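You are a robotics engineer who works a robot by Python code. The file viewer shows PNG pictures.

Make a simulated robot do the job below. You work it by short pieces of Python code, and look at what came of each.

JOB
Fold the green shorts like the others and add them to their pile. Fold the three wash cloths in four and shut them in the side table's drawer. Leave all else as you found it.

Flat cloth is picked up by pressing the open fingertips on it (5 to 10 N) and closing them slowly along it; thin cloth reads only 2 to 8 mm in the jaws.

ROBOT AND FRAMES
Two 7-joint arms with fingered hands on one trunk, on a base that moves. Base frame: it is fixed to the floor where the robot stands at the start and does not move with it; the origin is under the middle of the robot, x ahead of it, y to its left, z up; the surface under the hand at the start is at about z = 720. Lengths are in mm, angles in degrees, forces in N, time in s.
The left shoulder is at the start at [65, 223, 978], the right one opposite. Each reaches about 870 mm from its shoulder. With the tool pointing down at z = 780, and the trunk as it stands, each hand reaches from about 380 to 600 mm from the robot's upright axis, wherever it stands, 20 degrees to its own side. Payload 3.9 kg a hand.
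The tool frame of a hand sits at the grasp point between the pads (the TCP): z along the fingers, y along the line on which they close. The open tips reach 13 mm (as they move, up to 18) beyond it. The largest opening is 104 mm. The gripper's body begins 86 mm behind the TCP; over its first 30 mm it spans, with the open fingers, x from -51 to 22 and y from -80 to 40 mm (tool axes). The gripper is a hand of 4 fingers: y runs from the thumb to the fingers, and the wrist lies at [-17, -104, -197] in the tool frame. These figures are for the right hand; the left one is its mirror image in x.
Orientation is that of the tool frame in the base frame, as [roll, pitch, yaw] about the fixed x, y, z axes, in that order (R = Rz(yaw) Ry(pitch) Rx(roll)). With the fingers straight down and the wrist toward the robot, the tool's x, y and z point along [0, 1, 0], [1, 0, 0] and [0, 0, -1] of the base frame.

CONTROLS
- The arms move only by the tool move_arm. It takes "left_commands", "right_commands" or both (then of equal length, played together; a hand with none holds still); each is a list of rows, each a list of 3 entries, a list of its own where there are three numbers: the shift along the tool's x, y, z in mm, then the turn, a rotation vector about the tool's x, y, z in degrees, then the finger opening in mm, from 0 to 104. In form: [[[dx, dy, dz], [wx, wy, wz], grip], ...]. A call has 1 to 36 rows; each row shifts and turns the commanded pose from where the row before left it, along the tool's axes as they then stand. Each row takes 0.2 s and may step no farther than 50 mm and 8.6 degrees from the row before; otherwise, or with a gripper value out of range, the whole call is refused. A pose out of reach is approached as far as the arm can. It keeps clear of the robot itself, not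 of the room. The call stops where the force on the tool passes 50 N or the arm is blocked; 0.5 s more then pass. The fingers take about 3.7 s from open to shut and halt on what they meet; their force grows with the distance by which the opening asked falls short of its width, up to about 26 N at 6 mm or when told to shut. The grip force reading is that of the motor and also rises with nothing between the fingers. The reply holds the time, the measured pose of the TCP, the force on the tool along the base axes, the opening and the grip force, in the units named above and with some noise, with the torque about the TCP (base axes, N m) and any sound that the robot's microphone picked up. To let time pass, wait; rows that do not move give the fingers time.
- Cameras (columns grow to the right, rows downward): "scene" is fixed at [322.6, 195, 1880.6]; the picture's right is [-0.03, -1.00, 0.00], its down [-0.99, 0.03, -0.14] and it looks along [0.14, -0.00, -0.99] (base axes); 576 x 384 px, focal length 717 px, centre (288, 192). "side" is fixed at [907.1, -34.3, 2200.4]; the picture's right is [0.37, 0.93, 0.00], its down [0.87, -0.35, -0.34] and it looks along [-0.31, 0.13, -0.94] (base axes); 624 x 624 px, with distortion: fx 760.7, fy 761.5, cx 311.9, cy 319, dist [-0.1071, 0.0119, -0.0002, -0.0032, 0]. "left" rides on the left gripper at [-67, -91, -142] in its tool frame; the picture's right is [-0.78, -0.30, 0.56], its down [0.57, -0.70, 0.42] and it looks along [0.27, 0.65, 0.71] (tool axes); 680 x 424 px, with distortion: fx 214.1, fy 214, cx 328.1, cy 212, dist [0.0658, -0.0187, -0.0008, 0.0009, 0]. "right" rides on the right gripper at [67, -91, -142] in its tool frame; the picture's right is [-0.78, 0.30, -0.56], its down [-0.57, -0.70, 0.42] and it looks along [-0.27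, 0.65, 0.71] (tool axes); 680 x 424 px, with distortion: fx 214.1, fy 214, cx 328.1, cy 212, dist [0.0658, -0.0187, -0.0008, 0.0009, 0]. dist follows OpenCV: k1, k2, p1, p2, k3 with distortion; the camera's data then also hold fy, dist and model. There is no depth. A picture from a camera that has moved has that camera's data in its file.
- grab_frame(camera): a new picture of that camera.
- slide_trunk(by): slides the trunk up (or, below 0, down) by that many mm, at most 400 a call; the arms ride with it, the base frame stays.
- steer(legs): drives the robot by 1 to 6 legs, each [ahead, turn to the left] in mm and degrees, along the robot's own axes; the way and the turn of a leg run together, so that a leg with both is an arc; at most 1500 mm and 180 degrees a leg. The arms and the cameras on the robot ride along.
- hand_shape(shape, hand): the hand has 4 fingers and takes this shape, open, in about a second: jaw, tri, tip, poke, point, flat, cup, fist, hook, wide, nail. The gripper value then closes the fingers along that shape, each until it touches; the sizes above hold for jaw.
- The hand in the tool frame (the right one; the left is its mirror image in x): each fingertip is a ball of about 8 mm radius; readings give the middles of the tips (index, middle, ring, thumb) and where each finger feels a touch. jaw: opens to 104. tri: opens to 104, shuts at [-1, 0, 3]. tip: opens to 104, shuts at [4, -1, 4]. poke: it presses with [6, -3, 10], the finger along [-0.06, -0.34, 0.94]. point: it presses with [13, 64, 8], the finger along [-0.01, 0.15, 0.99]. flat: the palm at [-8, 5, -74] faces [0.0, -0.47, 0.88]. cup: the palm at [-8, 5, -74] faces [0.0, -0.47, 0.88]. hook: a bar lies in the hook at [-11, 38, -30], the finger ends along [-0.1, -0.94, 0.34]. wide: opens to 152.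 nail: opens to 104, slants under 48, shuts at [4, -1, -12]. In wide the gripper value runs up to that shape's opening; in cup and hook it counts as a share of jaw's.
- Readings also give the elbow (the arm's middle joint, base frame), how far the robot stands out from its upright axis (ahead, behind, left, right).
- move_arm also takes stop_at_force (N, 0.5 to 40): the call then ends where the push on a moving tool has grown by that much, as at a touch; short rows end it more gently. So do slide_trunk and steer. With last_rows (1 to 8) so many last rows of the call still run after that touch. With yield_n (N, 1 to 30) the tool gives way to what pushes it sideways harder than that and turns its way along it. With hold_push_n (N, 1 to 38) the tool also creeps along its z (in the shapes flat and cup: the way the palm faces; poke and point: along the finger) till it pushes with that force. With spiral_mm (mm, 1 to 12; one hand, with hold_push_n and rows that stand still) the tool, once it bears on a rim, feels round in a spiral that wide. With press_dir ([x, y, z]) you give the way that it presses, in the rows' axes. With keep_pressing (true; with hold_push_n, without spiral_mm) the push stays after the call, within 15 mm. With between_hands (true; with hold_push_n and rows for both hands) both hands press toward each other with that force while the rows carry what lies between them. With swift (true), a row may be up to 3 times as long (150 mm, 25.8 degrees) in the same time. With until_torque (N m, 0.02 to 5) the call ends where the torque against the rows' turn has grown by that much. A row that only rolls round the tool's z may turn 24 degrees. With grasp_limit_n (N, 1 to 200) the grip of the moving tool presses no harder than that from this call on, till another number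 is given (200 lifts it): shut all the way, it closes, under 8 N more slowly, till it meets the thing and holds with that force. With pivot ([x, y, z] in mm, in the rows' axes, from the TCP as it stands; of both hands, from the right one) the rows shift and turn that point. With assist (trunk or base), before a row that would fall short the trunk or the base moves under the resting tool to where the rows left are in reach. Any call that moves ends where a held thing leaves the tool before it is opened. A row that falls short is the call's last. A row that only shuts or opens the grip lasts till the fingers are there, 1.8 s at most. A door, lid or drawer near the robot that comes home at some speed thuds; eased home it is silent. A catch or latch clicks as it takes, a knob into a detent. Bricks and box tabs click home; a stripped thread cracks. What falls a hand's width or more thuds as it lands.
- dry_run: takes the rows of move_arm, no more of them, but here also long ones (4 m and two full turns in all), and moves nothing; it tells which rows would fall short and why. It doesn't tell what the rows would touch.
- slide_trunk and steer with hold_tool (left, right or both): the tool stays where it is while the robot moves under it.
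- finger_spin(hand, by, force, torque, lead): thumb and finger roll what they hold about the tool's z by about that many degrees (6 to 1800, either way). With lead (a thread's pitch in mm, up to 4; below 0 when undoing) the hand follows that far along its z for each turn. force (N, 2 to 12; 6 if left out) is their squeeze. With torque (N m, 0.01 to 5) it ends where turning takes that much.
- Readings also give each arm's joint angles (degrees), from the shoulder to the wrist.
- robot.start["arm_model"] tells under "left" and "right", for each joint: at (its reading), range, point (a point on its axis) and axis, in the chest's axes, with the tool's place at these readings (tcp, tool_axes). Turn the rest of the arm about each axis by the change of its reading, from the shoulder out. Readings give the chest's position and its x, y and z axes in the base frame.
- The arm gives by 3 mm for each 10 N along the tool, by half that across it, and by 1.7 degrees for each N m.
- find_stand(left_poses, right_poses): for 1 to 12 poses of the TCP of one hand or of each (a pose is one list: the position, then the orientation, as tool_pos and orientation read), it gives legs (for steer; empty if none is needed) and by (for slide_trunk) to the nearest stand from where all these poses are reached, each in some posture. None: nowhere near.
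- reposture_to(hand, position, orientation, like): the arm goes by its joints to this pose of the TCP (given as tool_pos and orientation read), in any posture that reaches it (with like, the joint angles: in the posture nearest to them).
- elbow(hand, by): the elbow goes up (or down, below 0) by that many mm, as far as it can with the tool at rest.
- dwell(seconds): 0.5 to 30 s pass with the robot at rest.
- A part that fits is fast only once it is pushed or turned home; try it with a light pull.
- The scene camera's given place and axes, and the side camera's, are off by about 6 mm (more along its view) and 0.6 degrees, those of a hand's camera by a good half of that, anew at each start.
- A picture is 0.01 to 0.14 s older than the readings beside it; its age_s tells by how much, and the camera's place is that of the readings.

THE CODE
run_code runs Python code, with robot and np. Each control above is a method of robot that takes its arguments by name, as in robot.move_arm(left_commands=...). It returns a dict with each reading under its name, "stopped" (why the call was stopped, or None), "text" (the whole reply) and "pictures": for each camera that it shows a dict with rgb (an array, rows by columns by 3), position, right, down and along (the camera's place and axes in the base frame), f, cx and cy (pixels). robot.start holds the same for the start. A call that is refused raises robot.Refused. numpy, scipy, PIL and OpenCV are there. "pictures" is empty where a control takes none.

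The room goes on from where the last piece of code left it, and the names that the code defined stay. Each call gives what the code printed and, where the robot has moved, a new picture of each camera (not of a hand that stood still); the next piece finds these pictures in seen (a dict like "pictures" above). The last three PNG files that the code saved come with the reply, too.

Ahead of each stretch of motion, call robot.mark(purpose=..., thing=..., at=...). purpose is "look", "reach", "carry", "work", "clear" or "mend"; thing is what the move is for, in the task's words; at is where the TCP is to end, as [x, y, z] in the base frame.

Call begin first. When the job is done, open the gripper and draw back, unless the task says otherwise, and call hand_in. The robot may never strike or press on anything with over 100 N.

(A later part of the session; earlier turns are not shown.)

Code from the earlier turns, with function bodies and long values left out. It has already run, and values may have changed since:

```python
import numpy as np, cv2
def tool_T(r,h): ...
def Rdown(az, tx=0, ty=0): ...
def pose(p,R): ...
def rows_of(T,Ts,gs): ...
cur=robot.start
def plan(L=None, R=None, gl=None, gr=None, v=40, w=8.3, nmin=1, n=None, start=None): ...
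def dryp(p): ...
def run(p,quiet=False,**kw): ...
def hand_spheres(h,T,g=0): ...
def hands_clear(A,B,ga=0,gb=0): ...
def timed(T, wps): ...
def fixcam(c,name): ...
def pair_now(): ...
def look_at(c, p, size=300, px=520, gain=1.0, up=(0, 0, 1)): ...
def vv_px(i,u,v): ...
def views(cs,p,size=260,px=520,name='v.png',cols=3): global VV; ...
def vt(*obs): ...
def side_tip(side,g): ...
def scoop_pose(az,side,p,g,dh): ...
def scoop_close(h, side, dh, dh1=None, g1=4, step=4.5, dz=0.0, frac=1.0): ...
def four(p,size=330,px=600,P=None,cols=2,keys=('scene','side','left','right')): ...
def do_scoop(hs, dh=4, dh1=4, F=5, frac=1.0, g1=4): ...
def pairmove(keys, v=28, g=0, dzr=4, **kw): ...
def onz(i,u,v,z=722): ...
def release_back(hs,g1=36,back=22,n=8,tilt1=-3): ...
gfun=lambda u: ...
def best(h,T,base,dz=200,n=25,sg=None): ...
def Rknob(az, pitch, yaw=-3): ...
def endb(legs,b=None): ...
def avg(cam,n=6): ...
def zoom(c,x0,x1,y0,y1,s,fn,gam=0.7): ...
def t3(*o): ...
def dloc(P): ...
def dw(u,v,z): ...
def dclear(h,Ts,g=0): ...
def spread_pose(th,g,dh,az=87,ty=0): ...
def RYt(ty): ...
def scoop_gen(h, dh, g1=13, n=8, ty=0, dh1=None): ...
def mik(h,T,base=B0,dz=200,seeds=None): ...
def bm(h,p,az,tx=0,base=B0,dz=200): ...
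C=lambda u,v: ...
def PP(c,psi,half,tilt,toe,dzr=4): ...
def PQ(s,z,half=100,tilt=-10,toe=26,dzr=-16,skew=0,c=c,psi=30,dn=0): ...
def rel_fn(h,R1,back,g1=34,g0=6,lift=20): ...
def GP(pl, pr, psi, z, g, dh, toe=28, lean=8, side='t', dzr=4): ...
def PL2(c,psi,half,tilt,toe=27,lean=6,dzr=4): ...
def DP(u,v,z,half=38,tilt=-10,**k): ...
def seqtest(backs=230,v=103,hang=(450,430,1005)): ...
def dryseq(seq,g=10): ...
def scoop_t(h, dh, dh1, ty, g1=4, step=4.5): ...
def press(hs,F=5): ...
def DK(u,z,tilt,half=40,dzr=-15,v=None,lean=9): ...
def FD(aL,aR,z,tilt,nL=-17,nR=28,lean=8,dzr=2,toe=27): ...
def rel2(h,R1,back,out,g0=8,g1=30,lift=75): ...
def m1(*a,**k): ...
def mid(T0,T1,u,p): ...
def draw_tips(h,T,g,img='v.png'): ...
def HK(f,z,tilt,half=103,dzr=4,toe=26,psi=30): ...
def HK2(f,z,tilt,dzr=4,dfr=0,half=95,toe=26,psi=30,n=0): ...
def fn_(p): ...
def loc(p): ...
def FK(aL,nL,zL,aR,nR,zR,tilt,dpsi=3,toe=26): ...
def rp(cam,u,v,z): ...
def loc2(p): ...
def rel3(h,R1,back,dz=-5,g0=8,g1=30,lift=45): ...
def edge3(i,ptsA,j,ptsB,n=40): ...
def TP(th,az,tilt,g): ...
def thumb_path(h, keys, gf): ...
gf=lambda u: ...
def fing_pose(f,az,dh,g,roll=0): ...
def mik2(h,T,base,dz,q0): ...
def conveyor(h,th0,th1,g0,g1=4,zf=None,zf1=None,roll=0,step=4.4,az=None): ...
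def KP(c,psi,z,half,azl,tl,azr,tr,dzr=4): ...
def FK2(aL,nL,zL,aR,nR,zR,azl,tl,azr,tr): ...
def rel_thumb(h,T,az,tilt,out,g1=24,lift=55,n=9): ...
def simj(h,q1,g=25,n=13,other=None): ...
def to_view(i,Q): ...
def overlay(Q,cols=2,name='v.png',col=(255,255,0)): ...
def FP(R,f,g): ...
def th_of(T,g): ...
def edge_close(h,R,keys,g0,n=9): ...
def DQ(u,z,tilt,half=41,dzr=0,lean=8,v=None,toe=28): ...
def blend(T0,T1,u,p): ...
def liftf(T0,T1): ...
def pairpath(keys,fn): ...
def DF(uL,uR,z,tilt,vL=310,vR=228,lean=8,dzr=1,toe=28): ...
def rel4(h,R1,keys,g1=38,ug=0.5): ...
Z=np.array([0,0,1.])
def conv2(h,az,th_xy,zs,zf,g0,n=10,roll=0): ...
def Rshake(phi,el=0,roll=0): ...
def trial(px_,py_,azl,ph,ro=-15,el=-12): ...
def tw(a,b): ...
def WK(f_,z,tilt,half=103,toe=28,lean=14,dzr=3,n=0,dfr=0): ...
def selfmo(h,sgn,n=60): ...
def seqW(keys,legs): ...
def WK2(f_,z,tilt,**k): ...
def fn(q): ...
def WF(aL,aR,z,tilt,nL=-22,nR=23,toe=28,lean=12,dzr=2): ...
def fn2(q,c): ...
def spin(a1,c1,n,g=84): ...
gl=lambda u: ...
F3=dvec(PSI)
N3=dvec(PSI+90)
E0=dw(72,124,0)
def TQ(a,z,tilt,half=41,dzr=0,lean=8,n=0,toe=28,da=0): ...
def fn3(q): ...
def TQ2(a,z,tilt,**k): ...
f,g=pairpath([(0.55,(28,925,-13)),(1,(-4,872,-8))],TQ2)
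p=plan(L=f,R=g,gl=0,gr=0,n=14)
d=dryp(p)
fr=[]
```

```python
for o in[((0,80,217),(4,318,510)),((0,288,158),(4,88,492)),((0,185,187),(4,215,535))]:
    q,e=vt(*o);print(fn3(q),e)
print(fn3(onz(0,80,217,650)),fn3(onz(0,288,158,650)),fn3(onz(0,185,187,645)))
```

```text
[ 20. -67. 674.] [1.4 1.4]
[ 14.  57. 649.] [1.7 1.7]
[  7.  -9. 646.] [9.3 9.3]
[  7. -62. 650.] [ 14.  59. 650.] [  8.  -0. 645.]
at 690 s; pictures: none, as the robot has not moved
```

```python
f,g=pairpath([(0.22,(-5,851,-8)),(0.44,(17,833,-10)),(0.72,(54,802,-13)),(1,(87,764,-16))],TQ2);p=plan(L=f,R=g,gl=0,gr=0,n=13);d=dryp(p);print(d)
if 'every' in d[1]:
    robot.mark(purpose='work',thing='white wash cloth',at=f(1)[:3,3].round().tolist())
    run(p)
    P=four(E0+55*F3+[0,0,650],size=320,px=600)
```

```text
(13, 'every row is in reach')
t 693.5 stopped None base [-252.9, 440.5, -0.2] chest z 1233.8
l [270.6, 481.3, 763.6] az -42 z [0.17, -0.17, -0.97] F [-0.3, 0.3, -0.3] open 7.0 gf 11.4 q [38, 50, -84, 95, -14, -18, 79] el [-8, 849, 1084]
r [253.2, 400.9, 763.0] az 16 z [0.23, 0.07, -0.97] F [0.4, 0.6, -1.2] open 6.9 gf 25.8 q [6, 28, -53, 100, -20, -45, 58] el [-130, 106, 969]
   left joints allow a turn about the tool's z of : [320.0, -60.0]
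   right joints allow a turn about the tool's z of : [50.0, -270.0]
at 694 s; pictures: scene, right, left, side, v.png
```

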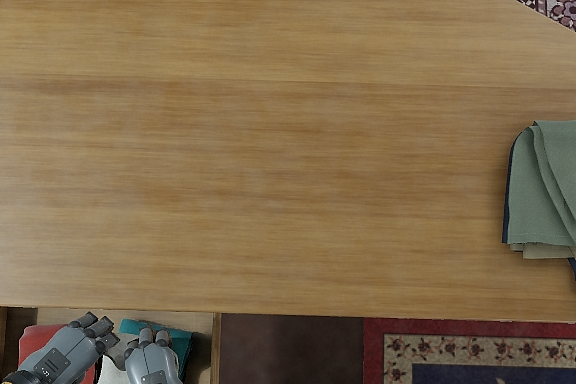

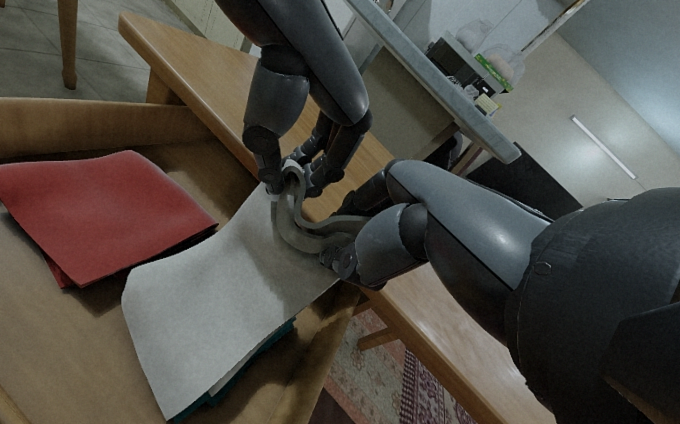

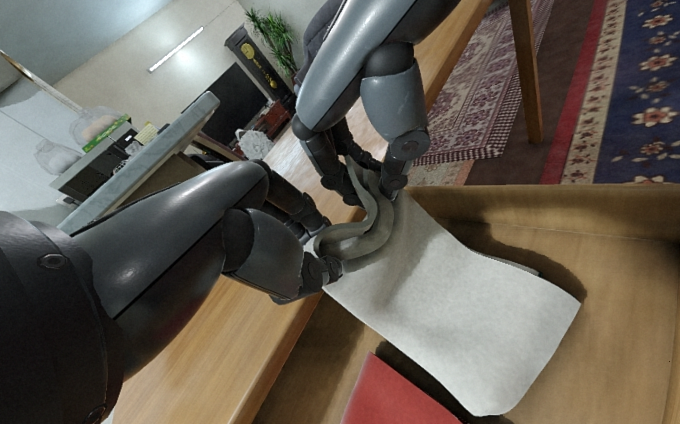

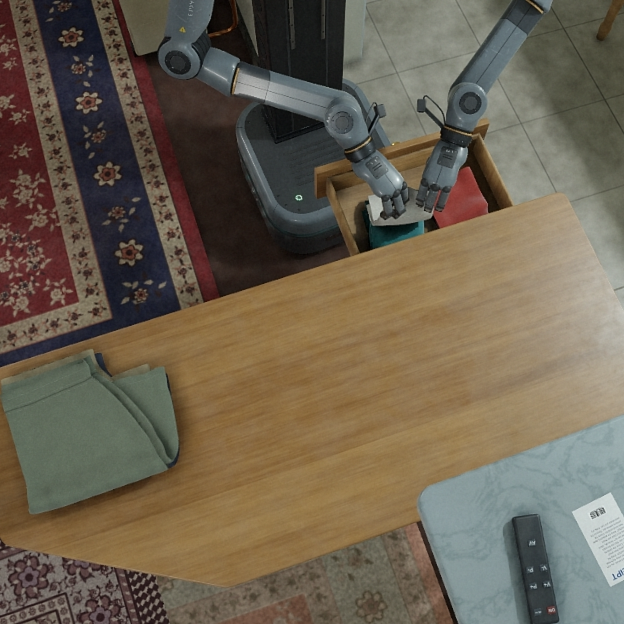

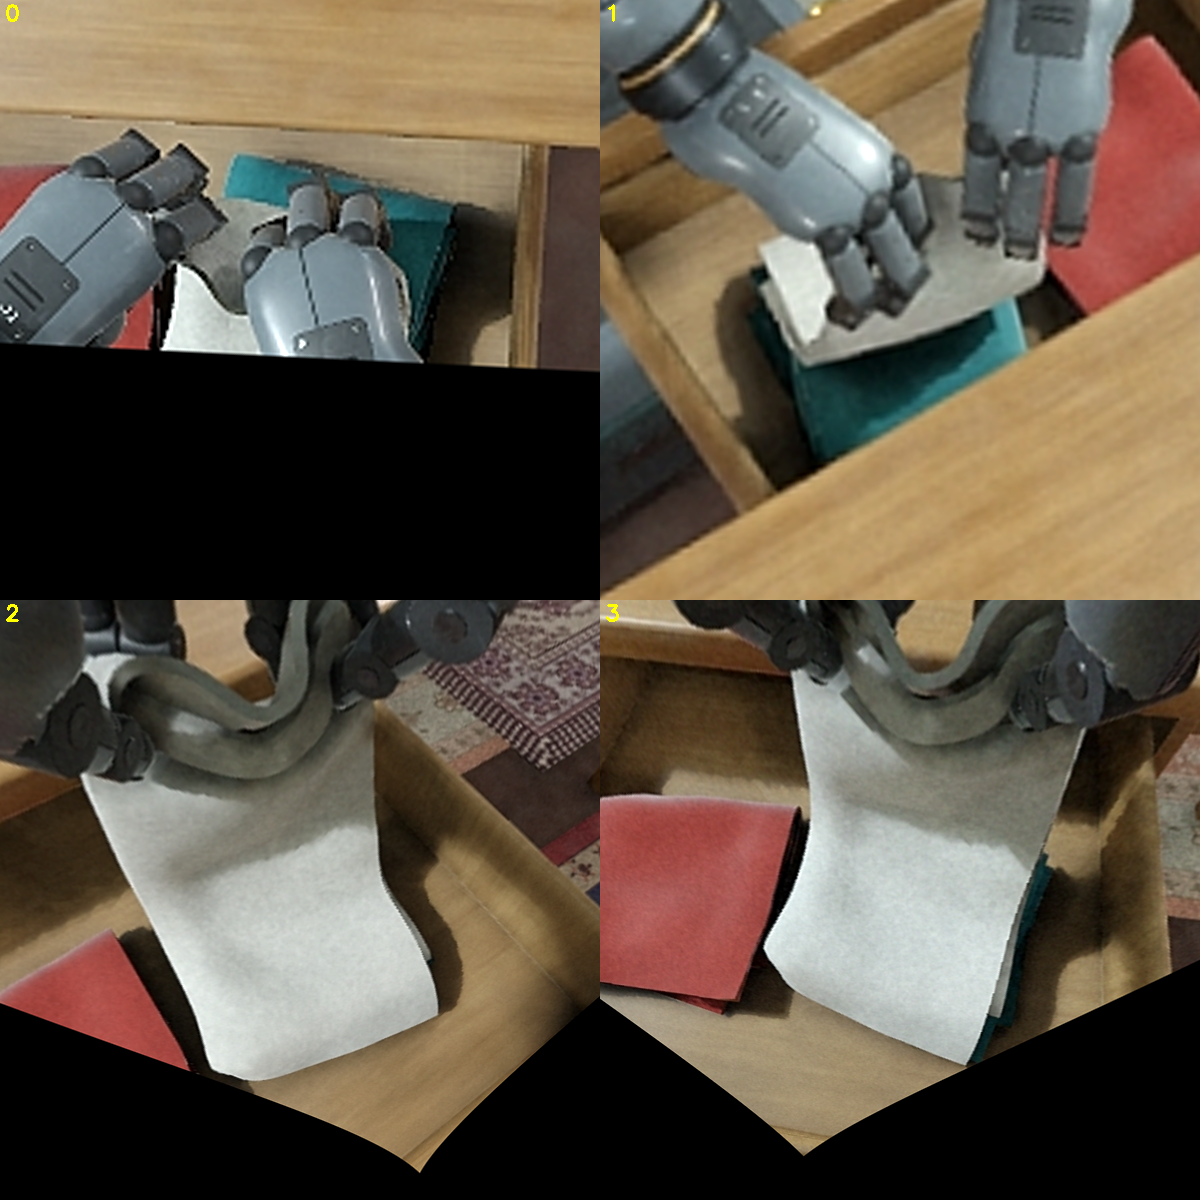

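```python
for nm,a in {'inner R Lcam':(2,438,1014,630),'outer R Lcam':(2,431,960,626),'inner R Rcam':(3,966,1065,630),'outer R Rcam':(3,1000,1015,626),'inner R side':(1,759,248,630),'outer R side':(1,759,286,626),'ch1 Lcam':(2,212,1070,635),'ch2 Lcam':(2,255,1080,635),'ch1 R':(3,765,947,635),'ch2 R':(3,795,988,635)}.items(): print(nm,fn3(onz(*a)))
print(fn3(vt((1,759,248),(2,438,1014))[0]),fn3(vt((2,212,1070),(3,765,947))[0]))
P={k:avg(k,6) for k in('side','left','right')}
four(E0+5*F3+55*N3+[0,0,628],size=140,px=600,P=P,keys=('side','left','right'),cols=3)
```

```text
inner R Lcam [-25. -43. 630.]
outer R Lcam [  3. -56. 626.]
inner R Rcam [-11. -57. 630.]
outer R Rcam [ 19. -68. 626.]
inner R side [-14. -54. 630.]
outer R side [  6. -62. 626.]
ch1 Lcam [ -5.  73. 635.]
ch2 Lcam [-18.  56. 635.]
ch1 R [ 11.  63. 635.]
ch2 R [ -4.  38. 635.]
[-24. -50. 611.] [  9.  74. 610.]
at 694 s; pictures: v.png
```

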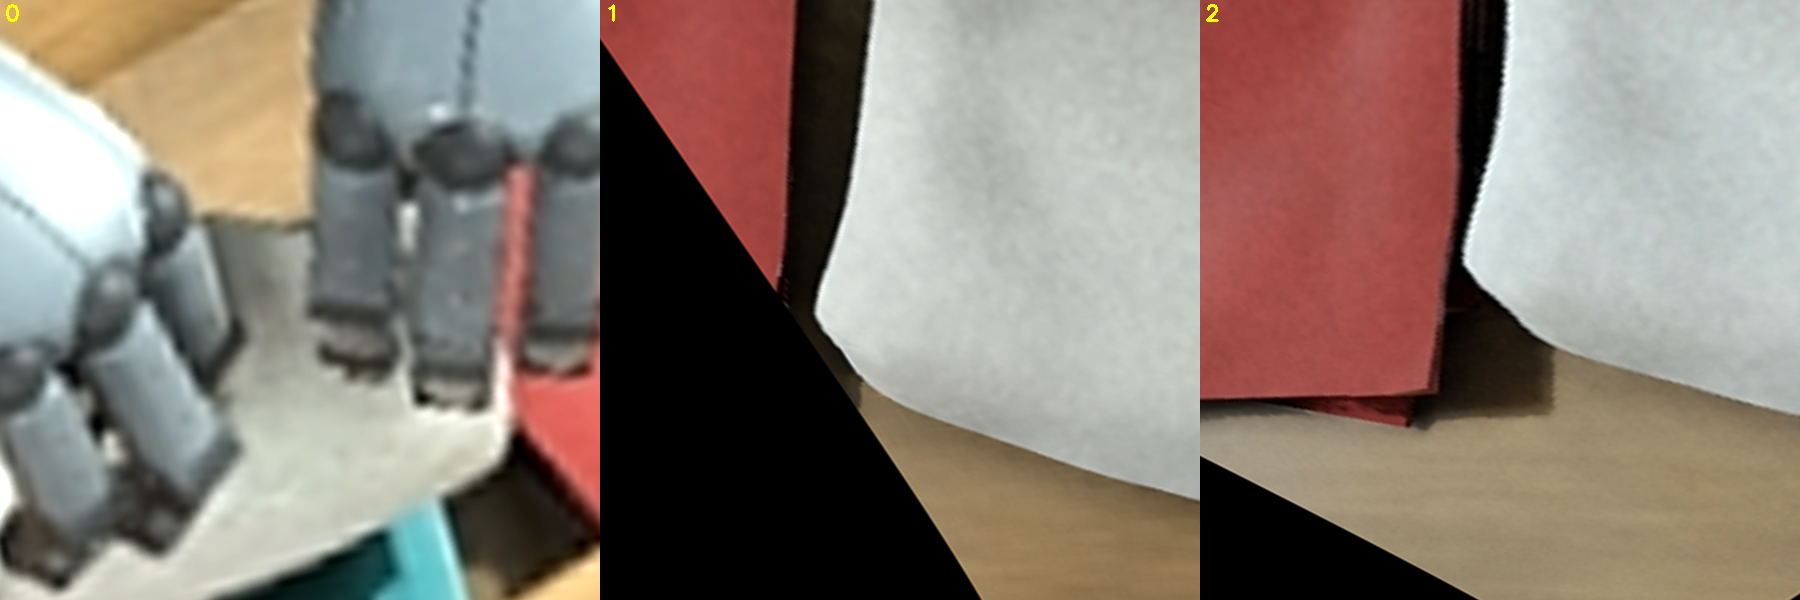

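```python
def TQ3(a,z,tilt,da): return TQ(a,z,tilt,n=5,da=da,dzr=1)
keys=[(0.2,(88,736,-18,3)),(0.36,(86,716,-19,6)),(0.56,(63,708,-20,8)),(0.76,(38,691,-20,9)),(0.9,(22,675,-19,10)),(1,(16,664,-18,10))]
f,g=pairpath(keys,TQ3);p=plan(L=f,R=g,gl=0,gr=0,n=16);d=dryp(p);us=np.linspace(0,1,25)
print(d,dclear('left',[f(u) for u in us],10),dclear('right',[g(u) for u in us],10),min(hands_clear(f(u),g(u),10,10) for u in us))
if 'every' in d[1]:
    robot.mark(purpose='work',thing='white wash cloth',at=f(1)[:3,3].round().tolist())
    run(p)
    P=four(E0+45*F3+[0,0,645],size=260,px=600)
```

```text
(16, 'every row is in reach') {'top': 11, 'rwall': 138, 'lwall': 124, 'front': 53, 'panel': 41} {'top': 28, 'rwall': 48, 'lwall': 262, 'front': 43, 'panel': 30} 19.815756732425278
t 697.3 stopped None base [-252.9, 440.5, -0.2] chest z 1232.7
l [203.0, 496.4, 663.8] az -42 z [0.22, -0.17, -0.96] F [-0.2, 0.2, -0.1] open 7.0 gf 11.7 q [8, 37, -61, 82, -39, -7, 73] el [-126, 816, 990]
r [193.0, 414.8, 665.3] az 16 z [0.27, 0.06, -0.96] F [0.7, 0.2, -0.7] open 6.7 gf 25.6 q [-5, 19, -52, 82, -51, -31, 76] el [-188, 146, 951]
   left joints allow a turn about the tool's z of : [310.0, -50.0]
   right joints allow a turn about the tool's z of : [50.0, -260.0]
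at 697 s; pictures: scene, right, left, side, v.png
```

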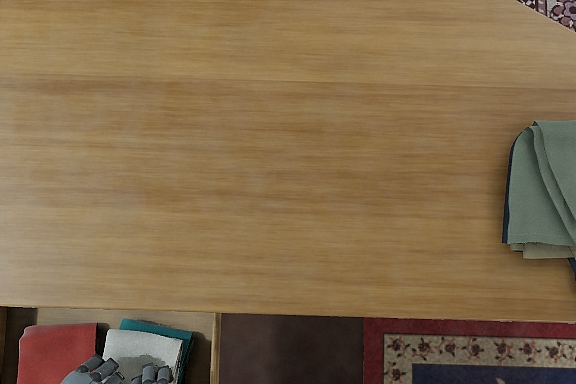

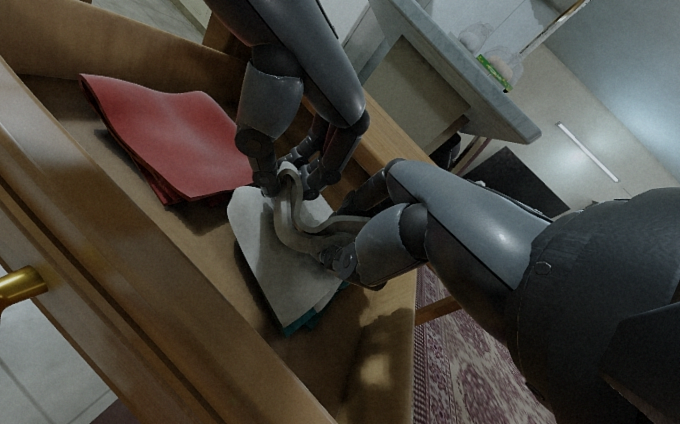

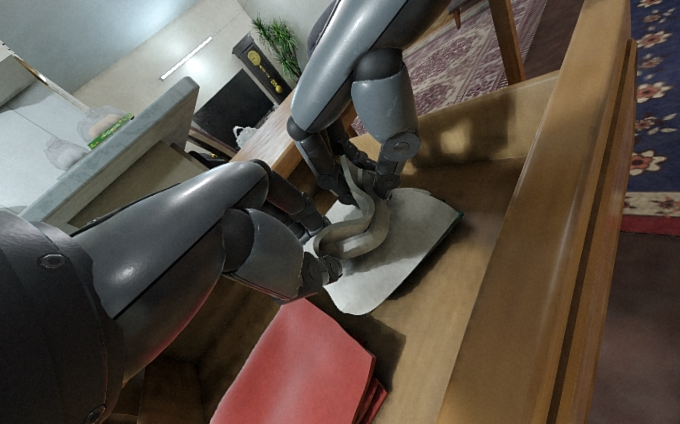

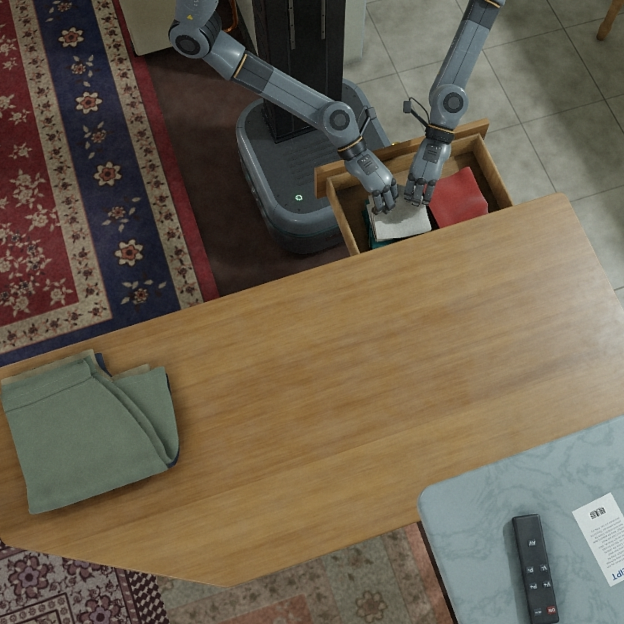

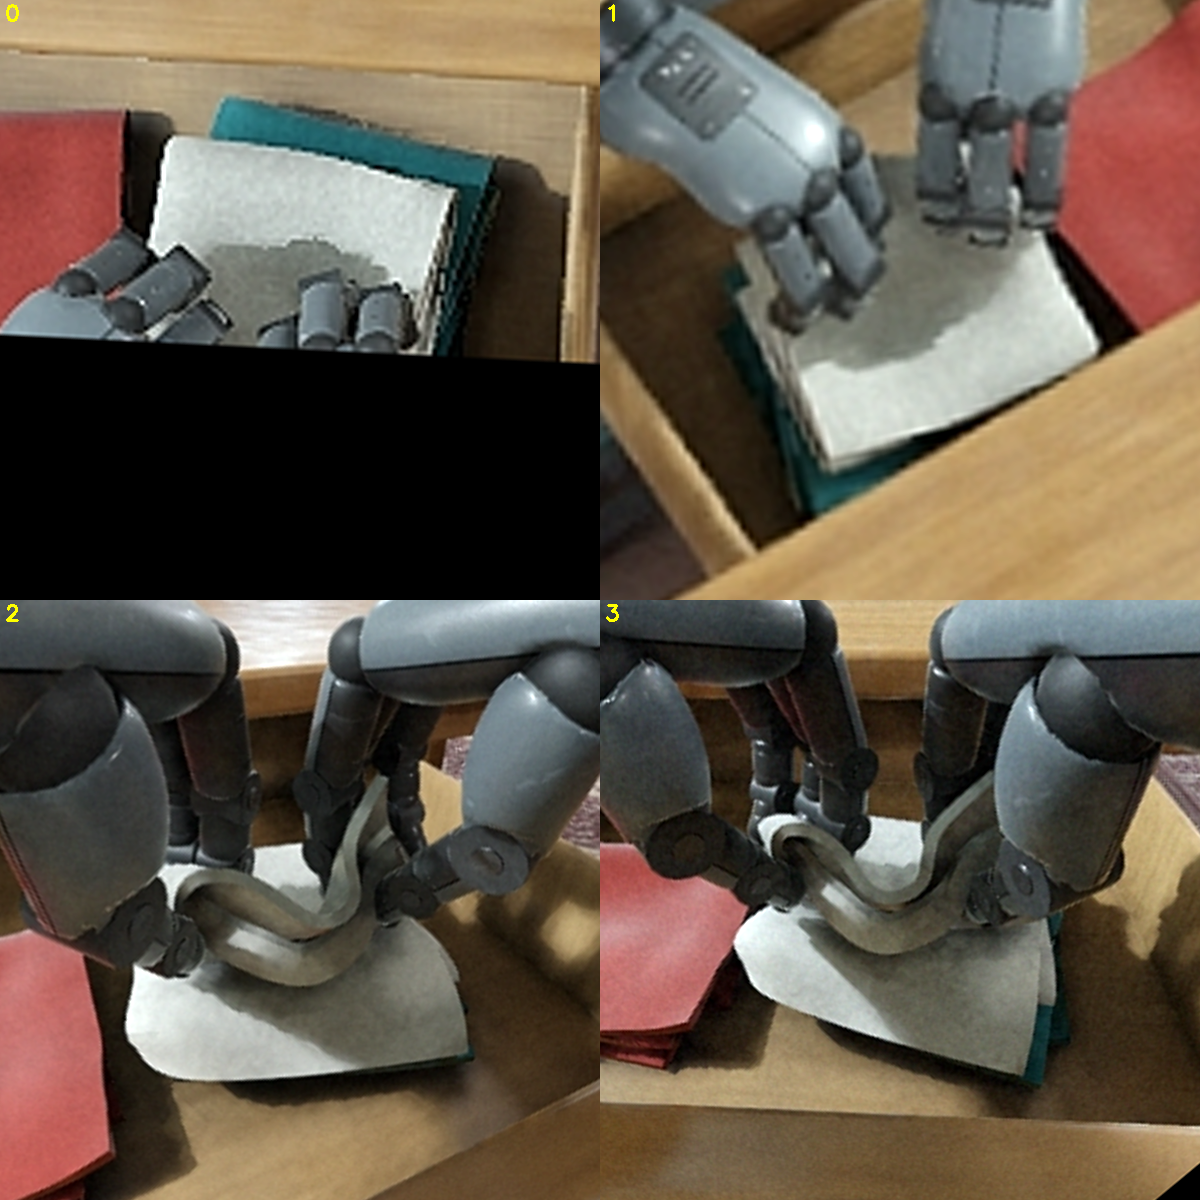

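```python
print('apex',[fn3(onz(0,*uv,642)) for uv in[(172,135),(310,152),(457,187)]],[fn3(onz(1,*uv,642)) for uv in[(1100,345),(835,468)]],[fn3(vt(*o)[0]) for o in[((0,457,187),(1,835,468)),((0,172,135),(1,1100,345))]])
print('teal far',[fn3(onz(0,*uv,616)) for uv in[(222,97),(497,159)]])
print('lower',fn3(onz(1,735,245,620)),fn3(onz(1,733,292,626)),fn3(onz(2,467,1045,618)),fn3(onz(2,175,1080,630)),fn3(onz(2,126,1030,630)),fn3(onz(3,1027,1076,622)))
print(fn3(tool_T(cur,'left')[:3,3]),fn3(tool_T(cur,'right')[:3,3]))
```

```text
apex [array([101.,  72., 642.]), array([108.,  11., 642.]), array([109., -55., 642.])] [array([ 97.,  72., 642.]), array([108., -56., 642.])] [array([109., -56., 643.]), array([102.,  69., 654.])]
teal far [array([121.,  59., 616.]), array([122., -66., 616.])]
lower [-21. -52. 620.] [  4. -62. 626.] [-25. -46. 618.] [-21.  59. 630.] [  4.  75. 630.] [-14. -58. 622.]
[ 17.  46. 664.] [ 26. -36. 665.]
at 697 s; pictures: none, as the robot has not moved
```

```python
A,B=TQ(16,664,-6,n=5,da=10,toe=26,lean=7)
fl,gf_=rel4('left',A[:3,:3],[(0.25,0*F3-3*Z),(0.55,-1*F3-5*Z),(0.72,1*F3+16*Z+4*N3),(1,16*F3+100*Z+16*N3)],g1=40,ug=0.55)
fr_,_=rel4('right',B[:3,:3],[(0.25,0*F3-3*Z),(0.55,-1*F3-5*Z),(0.72,1*F3+16*Z-4*N3),(1,16*F3+100*Z-16*N3)],g1=40,ug=0.55)
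n=14;us=[(i+1)/n for i in range(11)]
print(dclear('left',[fl(u) for u in us],40),dclear('right',[fr_(u) for u in us],40),min(round(hands_clear(fl(u),fr_(u),gf_(u),gf_(u))) for u in us),fn3(th_of(fl(0.55),40)),fn3(th_of(fr_(0.55),40)))
p={'left_commands':rows_of(tool_T(cur,'left'),[fl(u) for u in us],[max(12,gf_(u)) for u in us]),'right_commands':rows_of(tool_T(cur,'right'),[fr_(u) for u in us],[max(12,gf_(u)) for u in us])};d=dryp(p);print(d)
if 'every' in d[1]:
    robot.mark(purpose='clear',thing='white wash cloth',at=fl(11/14)[:3,3].round().tolist())
    run(p)
    P=four(E0+45*F3+[0,0,640],size=260,px=600)
```

```text
{'top': 62, 'rwall': 134, 'lwall': 126, 'front': 41, 'panel': 41} {'top': 74, 'rwall': 45, 'lwall': 260, 'front': 28, 'panel': 26} 23 [-26.  66. 654.] [-17. -56. 656.]
(11, 'every row is in reach')
t 700.0 stopped None base [-252.9, 440.5, -0.2] chest z 1233.6
l [193.9, 513.0, 693.0] az -39 z [0.02, -0.13, -0.99] F [-0.2, 0.0, -0.1] open 40.3 gf 0.1 q [31, 51, -87, 95, -14, -18, 79] el [-40, 860, 1068]
r [177.1, 404.0, 694.9] az 13 z [0.08, 0.1, -0.99] F [0.1, 0.2, -1.4] open 37.8 gf 0.1 q [-1, 26, -56, 97, -22, -44, 62] el [-171, 111, 963]
   left joints allow a turn about the tool's z of : [320.0, -70.0]
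   right joints allow a turn about the tool's z of : [60.0, -280.0]
at 700 s; pictures: scene, right, left, side, v.png
```

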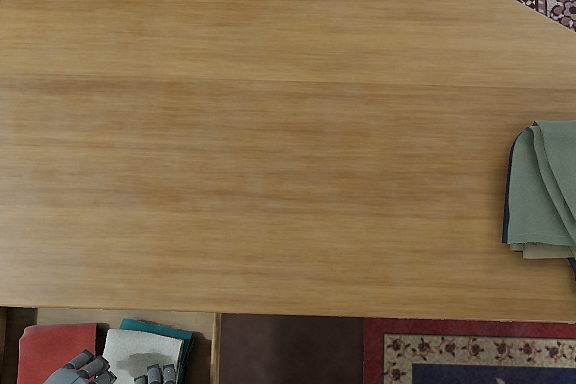

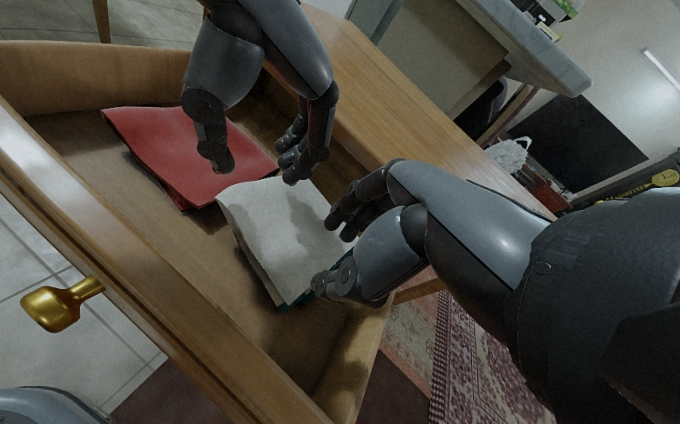

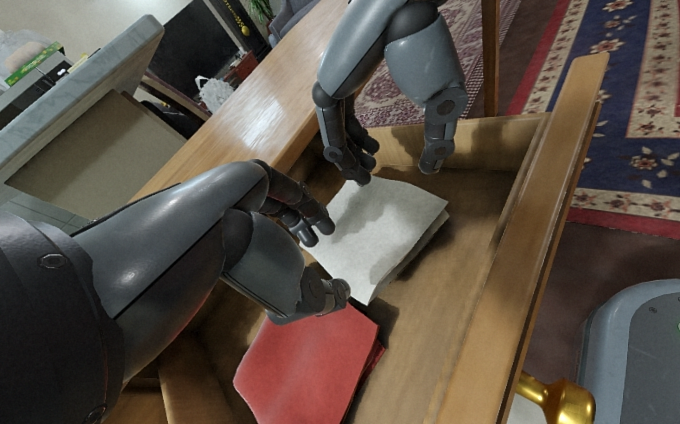

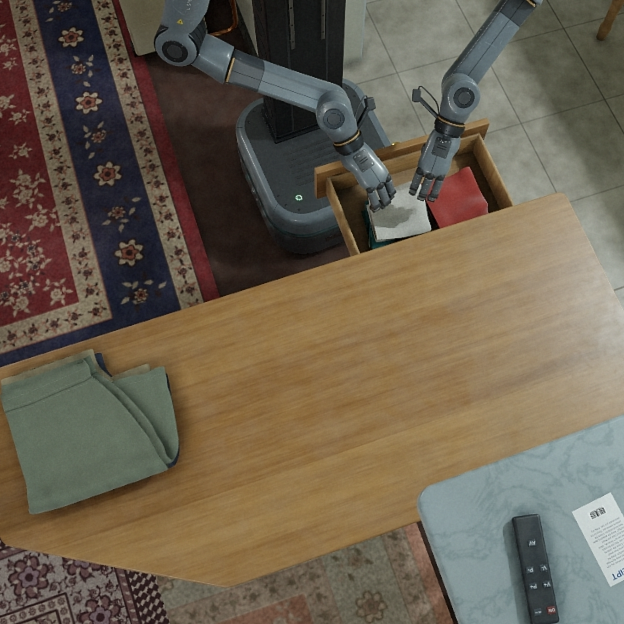

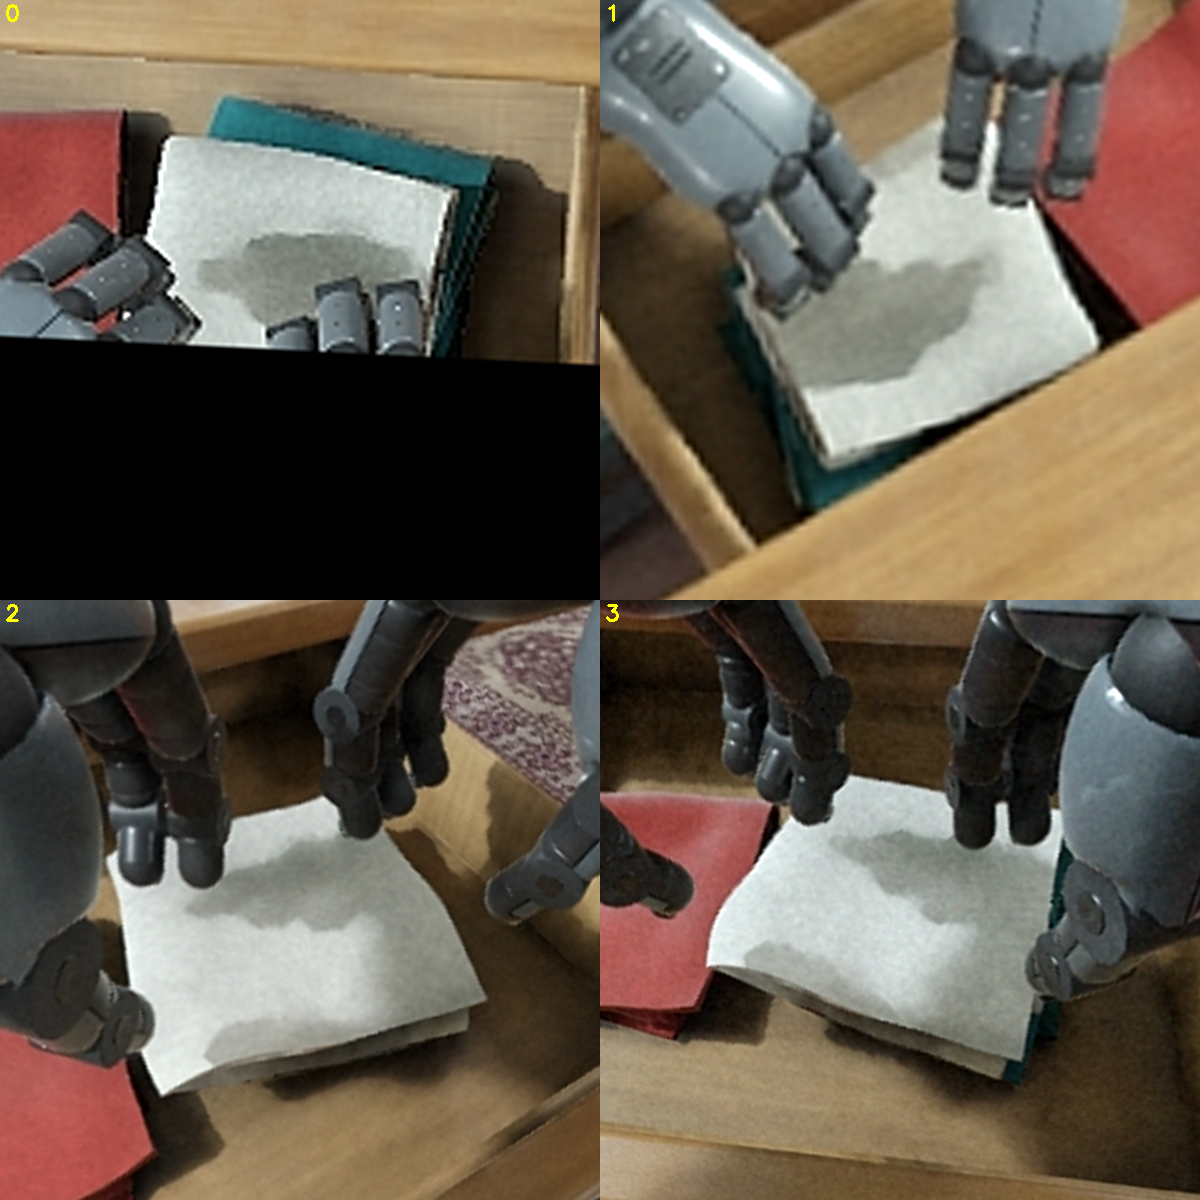

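```python
print('white top',vt((0,457,187),(1,835,452)),vt((0,172,135),(1,1100,342)),vt((2,486,1000),(3,1022,1060)),vt((2,161,1094),(3,707,965)))
bc=tuple(cur['robot x, y, heading'])
for dzz in(254,150,80):
    for v,z in((260,625),):
        print(dzz,v,[(az,pt,[m1('left',pose(dw(u,v,z),Rknob(az,pt)),bc,dzz) for u in(-55,100,222)]) for az in(-45,-70,-90) for pt in(45,62)])
```

```text
white top (array([270.9, 375.1, 657.6]), array([0.6, 0.6])) (array([291.5, 499.4, 652.3]), array([0.2, 0.2])) (array([153.4, 395.7, 617.6]), array([6.1, 6.1])) (array([188.4, 529.4, 619. ]), array([5.9, 5.9]))
254 260 [(-45, 45, [45, 34, 14]), (-45, 62, [41, 32, -99]), (-70, 45, [54, 61, 18]), (-70, 62, [50, 50, 19]), (-90, 45, [45, 65, 18]), (-90, 62, [51, 49, 33])]
150 260 [(-45, 45, [44, 45, 48]), (-45, 62, [48, 48, 35]), (-70, 45, [28, 52, 63]), (-70, 62, [49, 57, 47]), (-90, 45, [34, 51, 70]), (-90, 62, [29, 52, 63])]
80 260 [(-45, 45, [28, 41, 52]), (-45, 62, [41, 51, 43]), (-70, 45, [20, 39, 37]), (-70, 62, [34, 45, 56]), (-90, 45, [21, 39, -99]), (-90, 62, [20, 41, 53])]
at 700 s; pictures: none, as the robot has not moved
```

```python
Rp=Rknob(-78,60);TA,TB=tool_T(cur,'left'),tool_T(cur,'right')
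TL=pose(dw(-62,258,630),Rp);TRr=pose((170,290,850),Rdown(15,-15))
f=timed(TA,[(0.25,blend(TA,TL,0.12,dw(70,205,765))),(0.52,blend(TA,TL,0.45,dw(-30,245,768))),(0.76,blend(TA,TL,0.8,dw(-70,258,708))),(1,TL)])
g=timed(TB,[(0.25,blend(TB,TRr,0.3,TB[:3,3]+[0,-15,78])),(0.7,TRr),(1,TRr)])
gl=lambda u:max(12,40-u*50)
p=plan(L=f,R=g,gl=gl,gr=40,n=17);d=dryp(p);us=np.linspace(0,1,35)
print(d,max(np.linalg.norm(r[1]) for r in p['left_commands']),max(np.linalg.norm(r[0]) for r in p['left_commands']))
print(dclear('left',[f(u) for u in us],25),dclear('right',[g(u) for u in us],40),min(hands_clear(f(u),g(u),30,40) for u in us))
TE=pose(dw(226,258,630),Rp);print(dclear('left',TE,12)['top'])
print(dryseq([(f(u),g(u)) for u in np.linspace(0.1,1,10)]+[(pose(dw(u,258,630),Rp),TRr) for u in(0,60,120,180,228)]))
```

```text
(17, 'every row is in reach') 6.879997329175836 31.457032566730415
{'top': 67, 'rwall': 156, 'lwall': 102, 'front': 24, 'panel': 6} {'top': 81, 'rwall': 47, 'lwall': 274, 'front': 44, 'panel': 41} 43.2228574211679
-5
every row is in reach
at 700 s; pictures: scene, side
```

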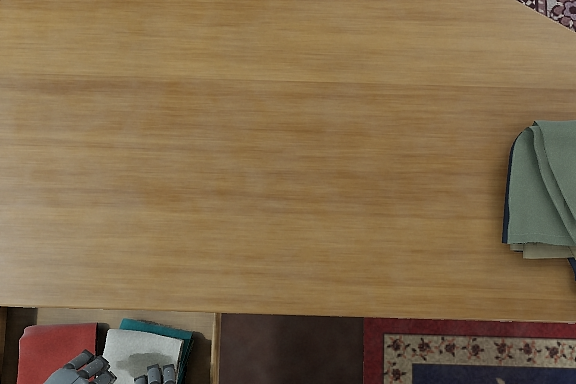

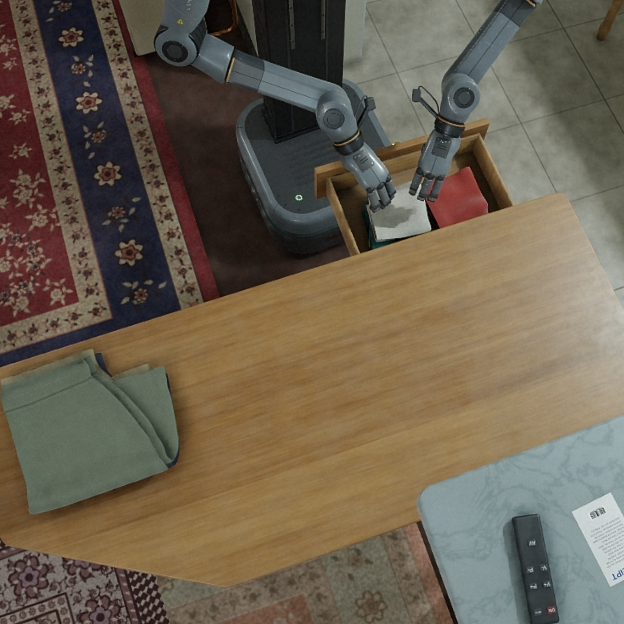

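```python
Rp=Rknob(-80,72);zp=622
TL=pose(dw(-66,260,zp),Rp)
f=timed(TA,[(0.24,blend(TA,TL,0.12,dw(70,205,765))),(0.5,blend(TA,TL,0.45,dw(-32,245,768))),(0.74,blend(TA,TL,0.8,dw(-74,260,706))),(1,TL)])
p=plan(L=f,R=g,gl=gl,gr=40,n=17);d=dryp(p)
print(d,max(np.linalg.norm(r[1]) for r in p['left_commands']),max(np.linalg.norm(r[0]) for r in p['left_commands']))
print(dclear('left',[f(u) for u in us],25),min(hands_clear(f(u),g(u),30,40) for u in us))
TE=pose(dw(222,260,zp),Rp);print(dclear('left',TE,12)['top'])
s=dryseq([(f(u),g(u)) for u in np.linspace(0.1,1,10)]+[(pose(dw(u,260,zp),Rp),TRr) for u in(0,60,120,180,228)]);print(s)
knob=dw(-55,185,629);print(min((np.linalg.norm(hand_spheres('left',f(u),25)[0]-knob,axis=1)-hand_spheres('left',f(u),25)[1]).min() for u in us))
```

```text
(17, 'every row is in reach') 7.898357496828468 33.80115532165535
{'top': 67, 'rwall': 156, 'lwall': 102, 'front': 35, 'panel': 17} 43.2228574211679
14
left hand would fall short: row 15 (row 15: joint 4 at its end (1 is at the shoulder); short by 24.0 mm and 0.0 degrees; the last pose is in reach with the trunk moved by -100.0 mm; with assist the robot looks for a place from which the rows are in reach)
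44.679625430558524
at 700 s; pictures: scene, side
```

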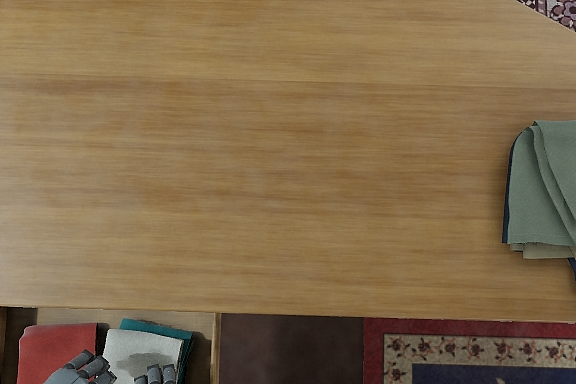

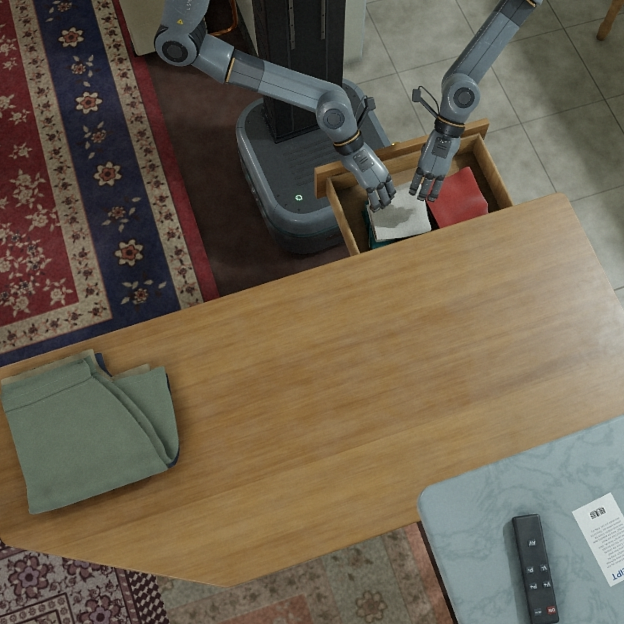

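```python
TL=pose(dw(-66,260,zp+100),Rp);TRr=pose((230,250,930),Rdown(15,-20))
f=timed(TA,[(0.3,blend(TA,TL,0.16,dw(72,207,768))),(0.66,blend(TA,TL,0.62,dw(-22,246,775))),(1,TL)])
g=timed(TB,[(0.3,blend(TB,TRr,0.3,TB[:3,3]+[4,-18,85])),(1,TRr)])
p=plan(L=f,R=g,gl=gl,gr=40,n=16);d=dryp(p)
print(d,max(np.linalg.norm(r[1]) for r in p['left_commands']),dclear('left',[f(u) for u in us],25),dclear('right',[g(u) for u in us],40),min(hands_clear(f(u),g(u),30,40) for u in us))
print([m1('left',pose(dw(u,260,zp),Rp),bc,154) for u in(-66,80,228)],m1('right',TRr,bc,254))
if 'every' in d[1] and max(np.linalg.norm(r[1]) for r in p['left_commands'])<8.6:
    robot.mark(purpose='reach',thing="side table's drawer",at=dw(-66,260,zp).round().tolist())
    r=run(p)
    P={k:avg(k,4) for k in('scene','side','left','right')}
    four(dw(115,185,625),size=420,px=700,P=P)
```

```text
(16, 'every row is in reach') 7.397739107045909 {'top': 67, 'rwall': 156, 'lwall': 113, 'front': 64, 'panel': 33} {'top': 81, 'rwall': 47, 'lwall': 274, 'front': 44, 'panel': 41} 43.2228574211679
[51, 54, 52] -99
t 703.7 stopped None base [-252.9, 440.5, -0.2] chest z 1232.7
l [43.5, 598.2, 722.7] az -90 z [0.95, -0.05, -0.31] F [0.5, 0.2, -0.6] open 11.4 gf 0.0 q [6, 61, -86, 90, -121, -57, 89] el [-155, 902, 1068]
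r [230.5, 249.8, 930.4] az 15 z [0.33, 0.09, -0.94] F [0.5, 0.1, -1.1] open 37.8 gf 0.0 q [-9, 59, -30, 136, 0, -45, 53] el [-195, -24, 1072]
   left joints allow a turn about the tool's z of : [40.0, -100.0]
   right joints allow a turn about the tool's z of : [110.0, -40.0]
at 704 s; pictures: scene, right, left, side, v.png
```

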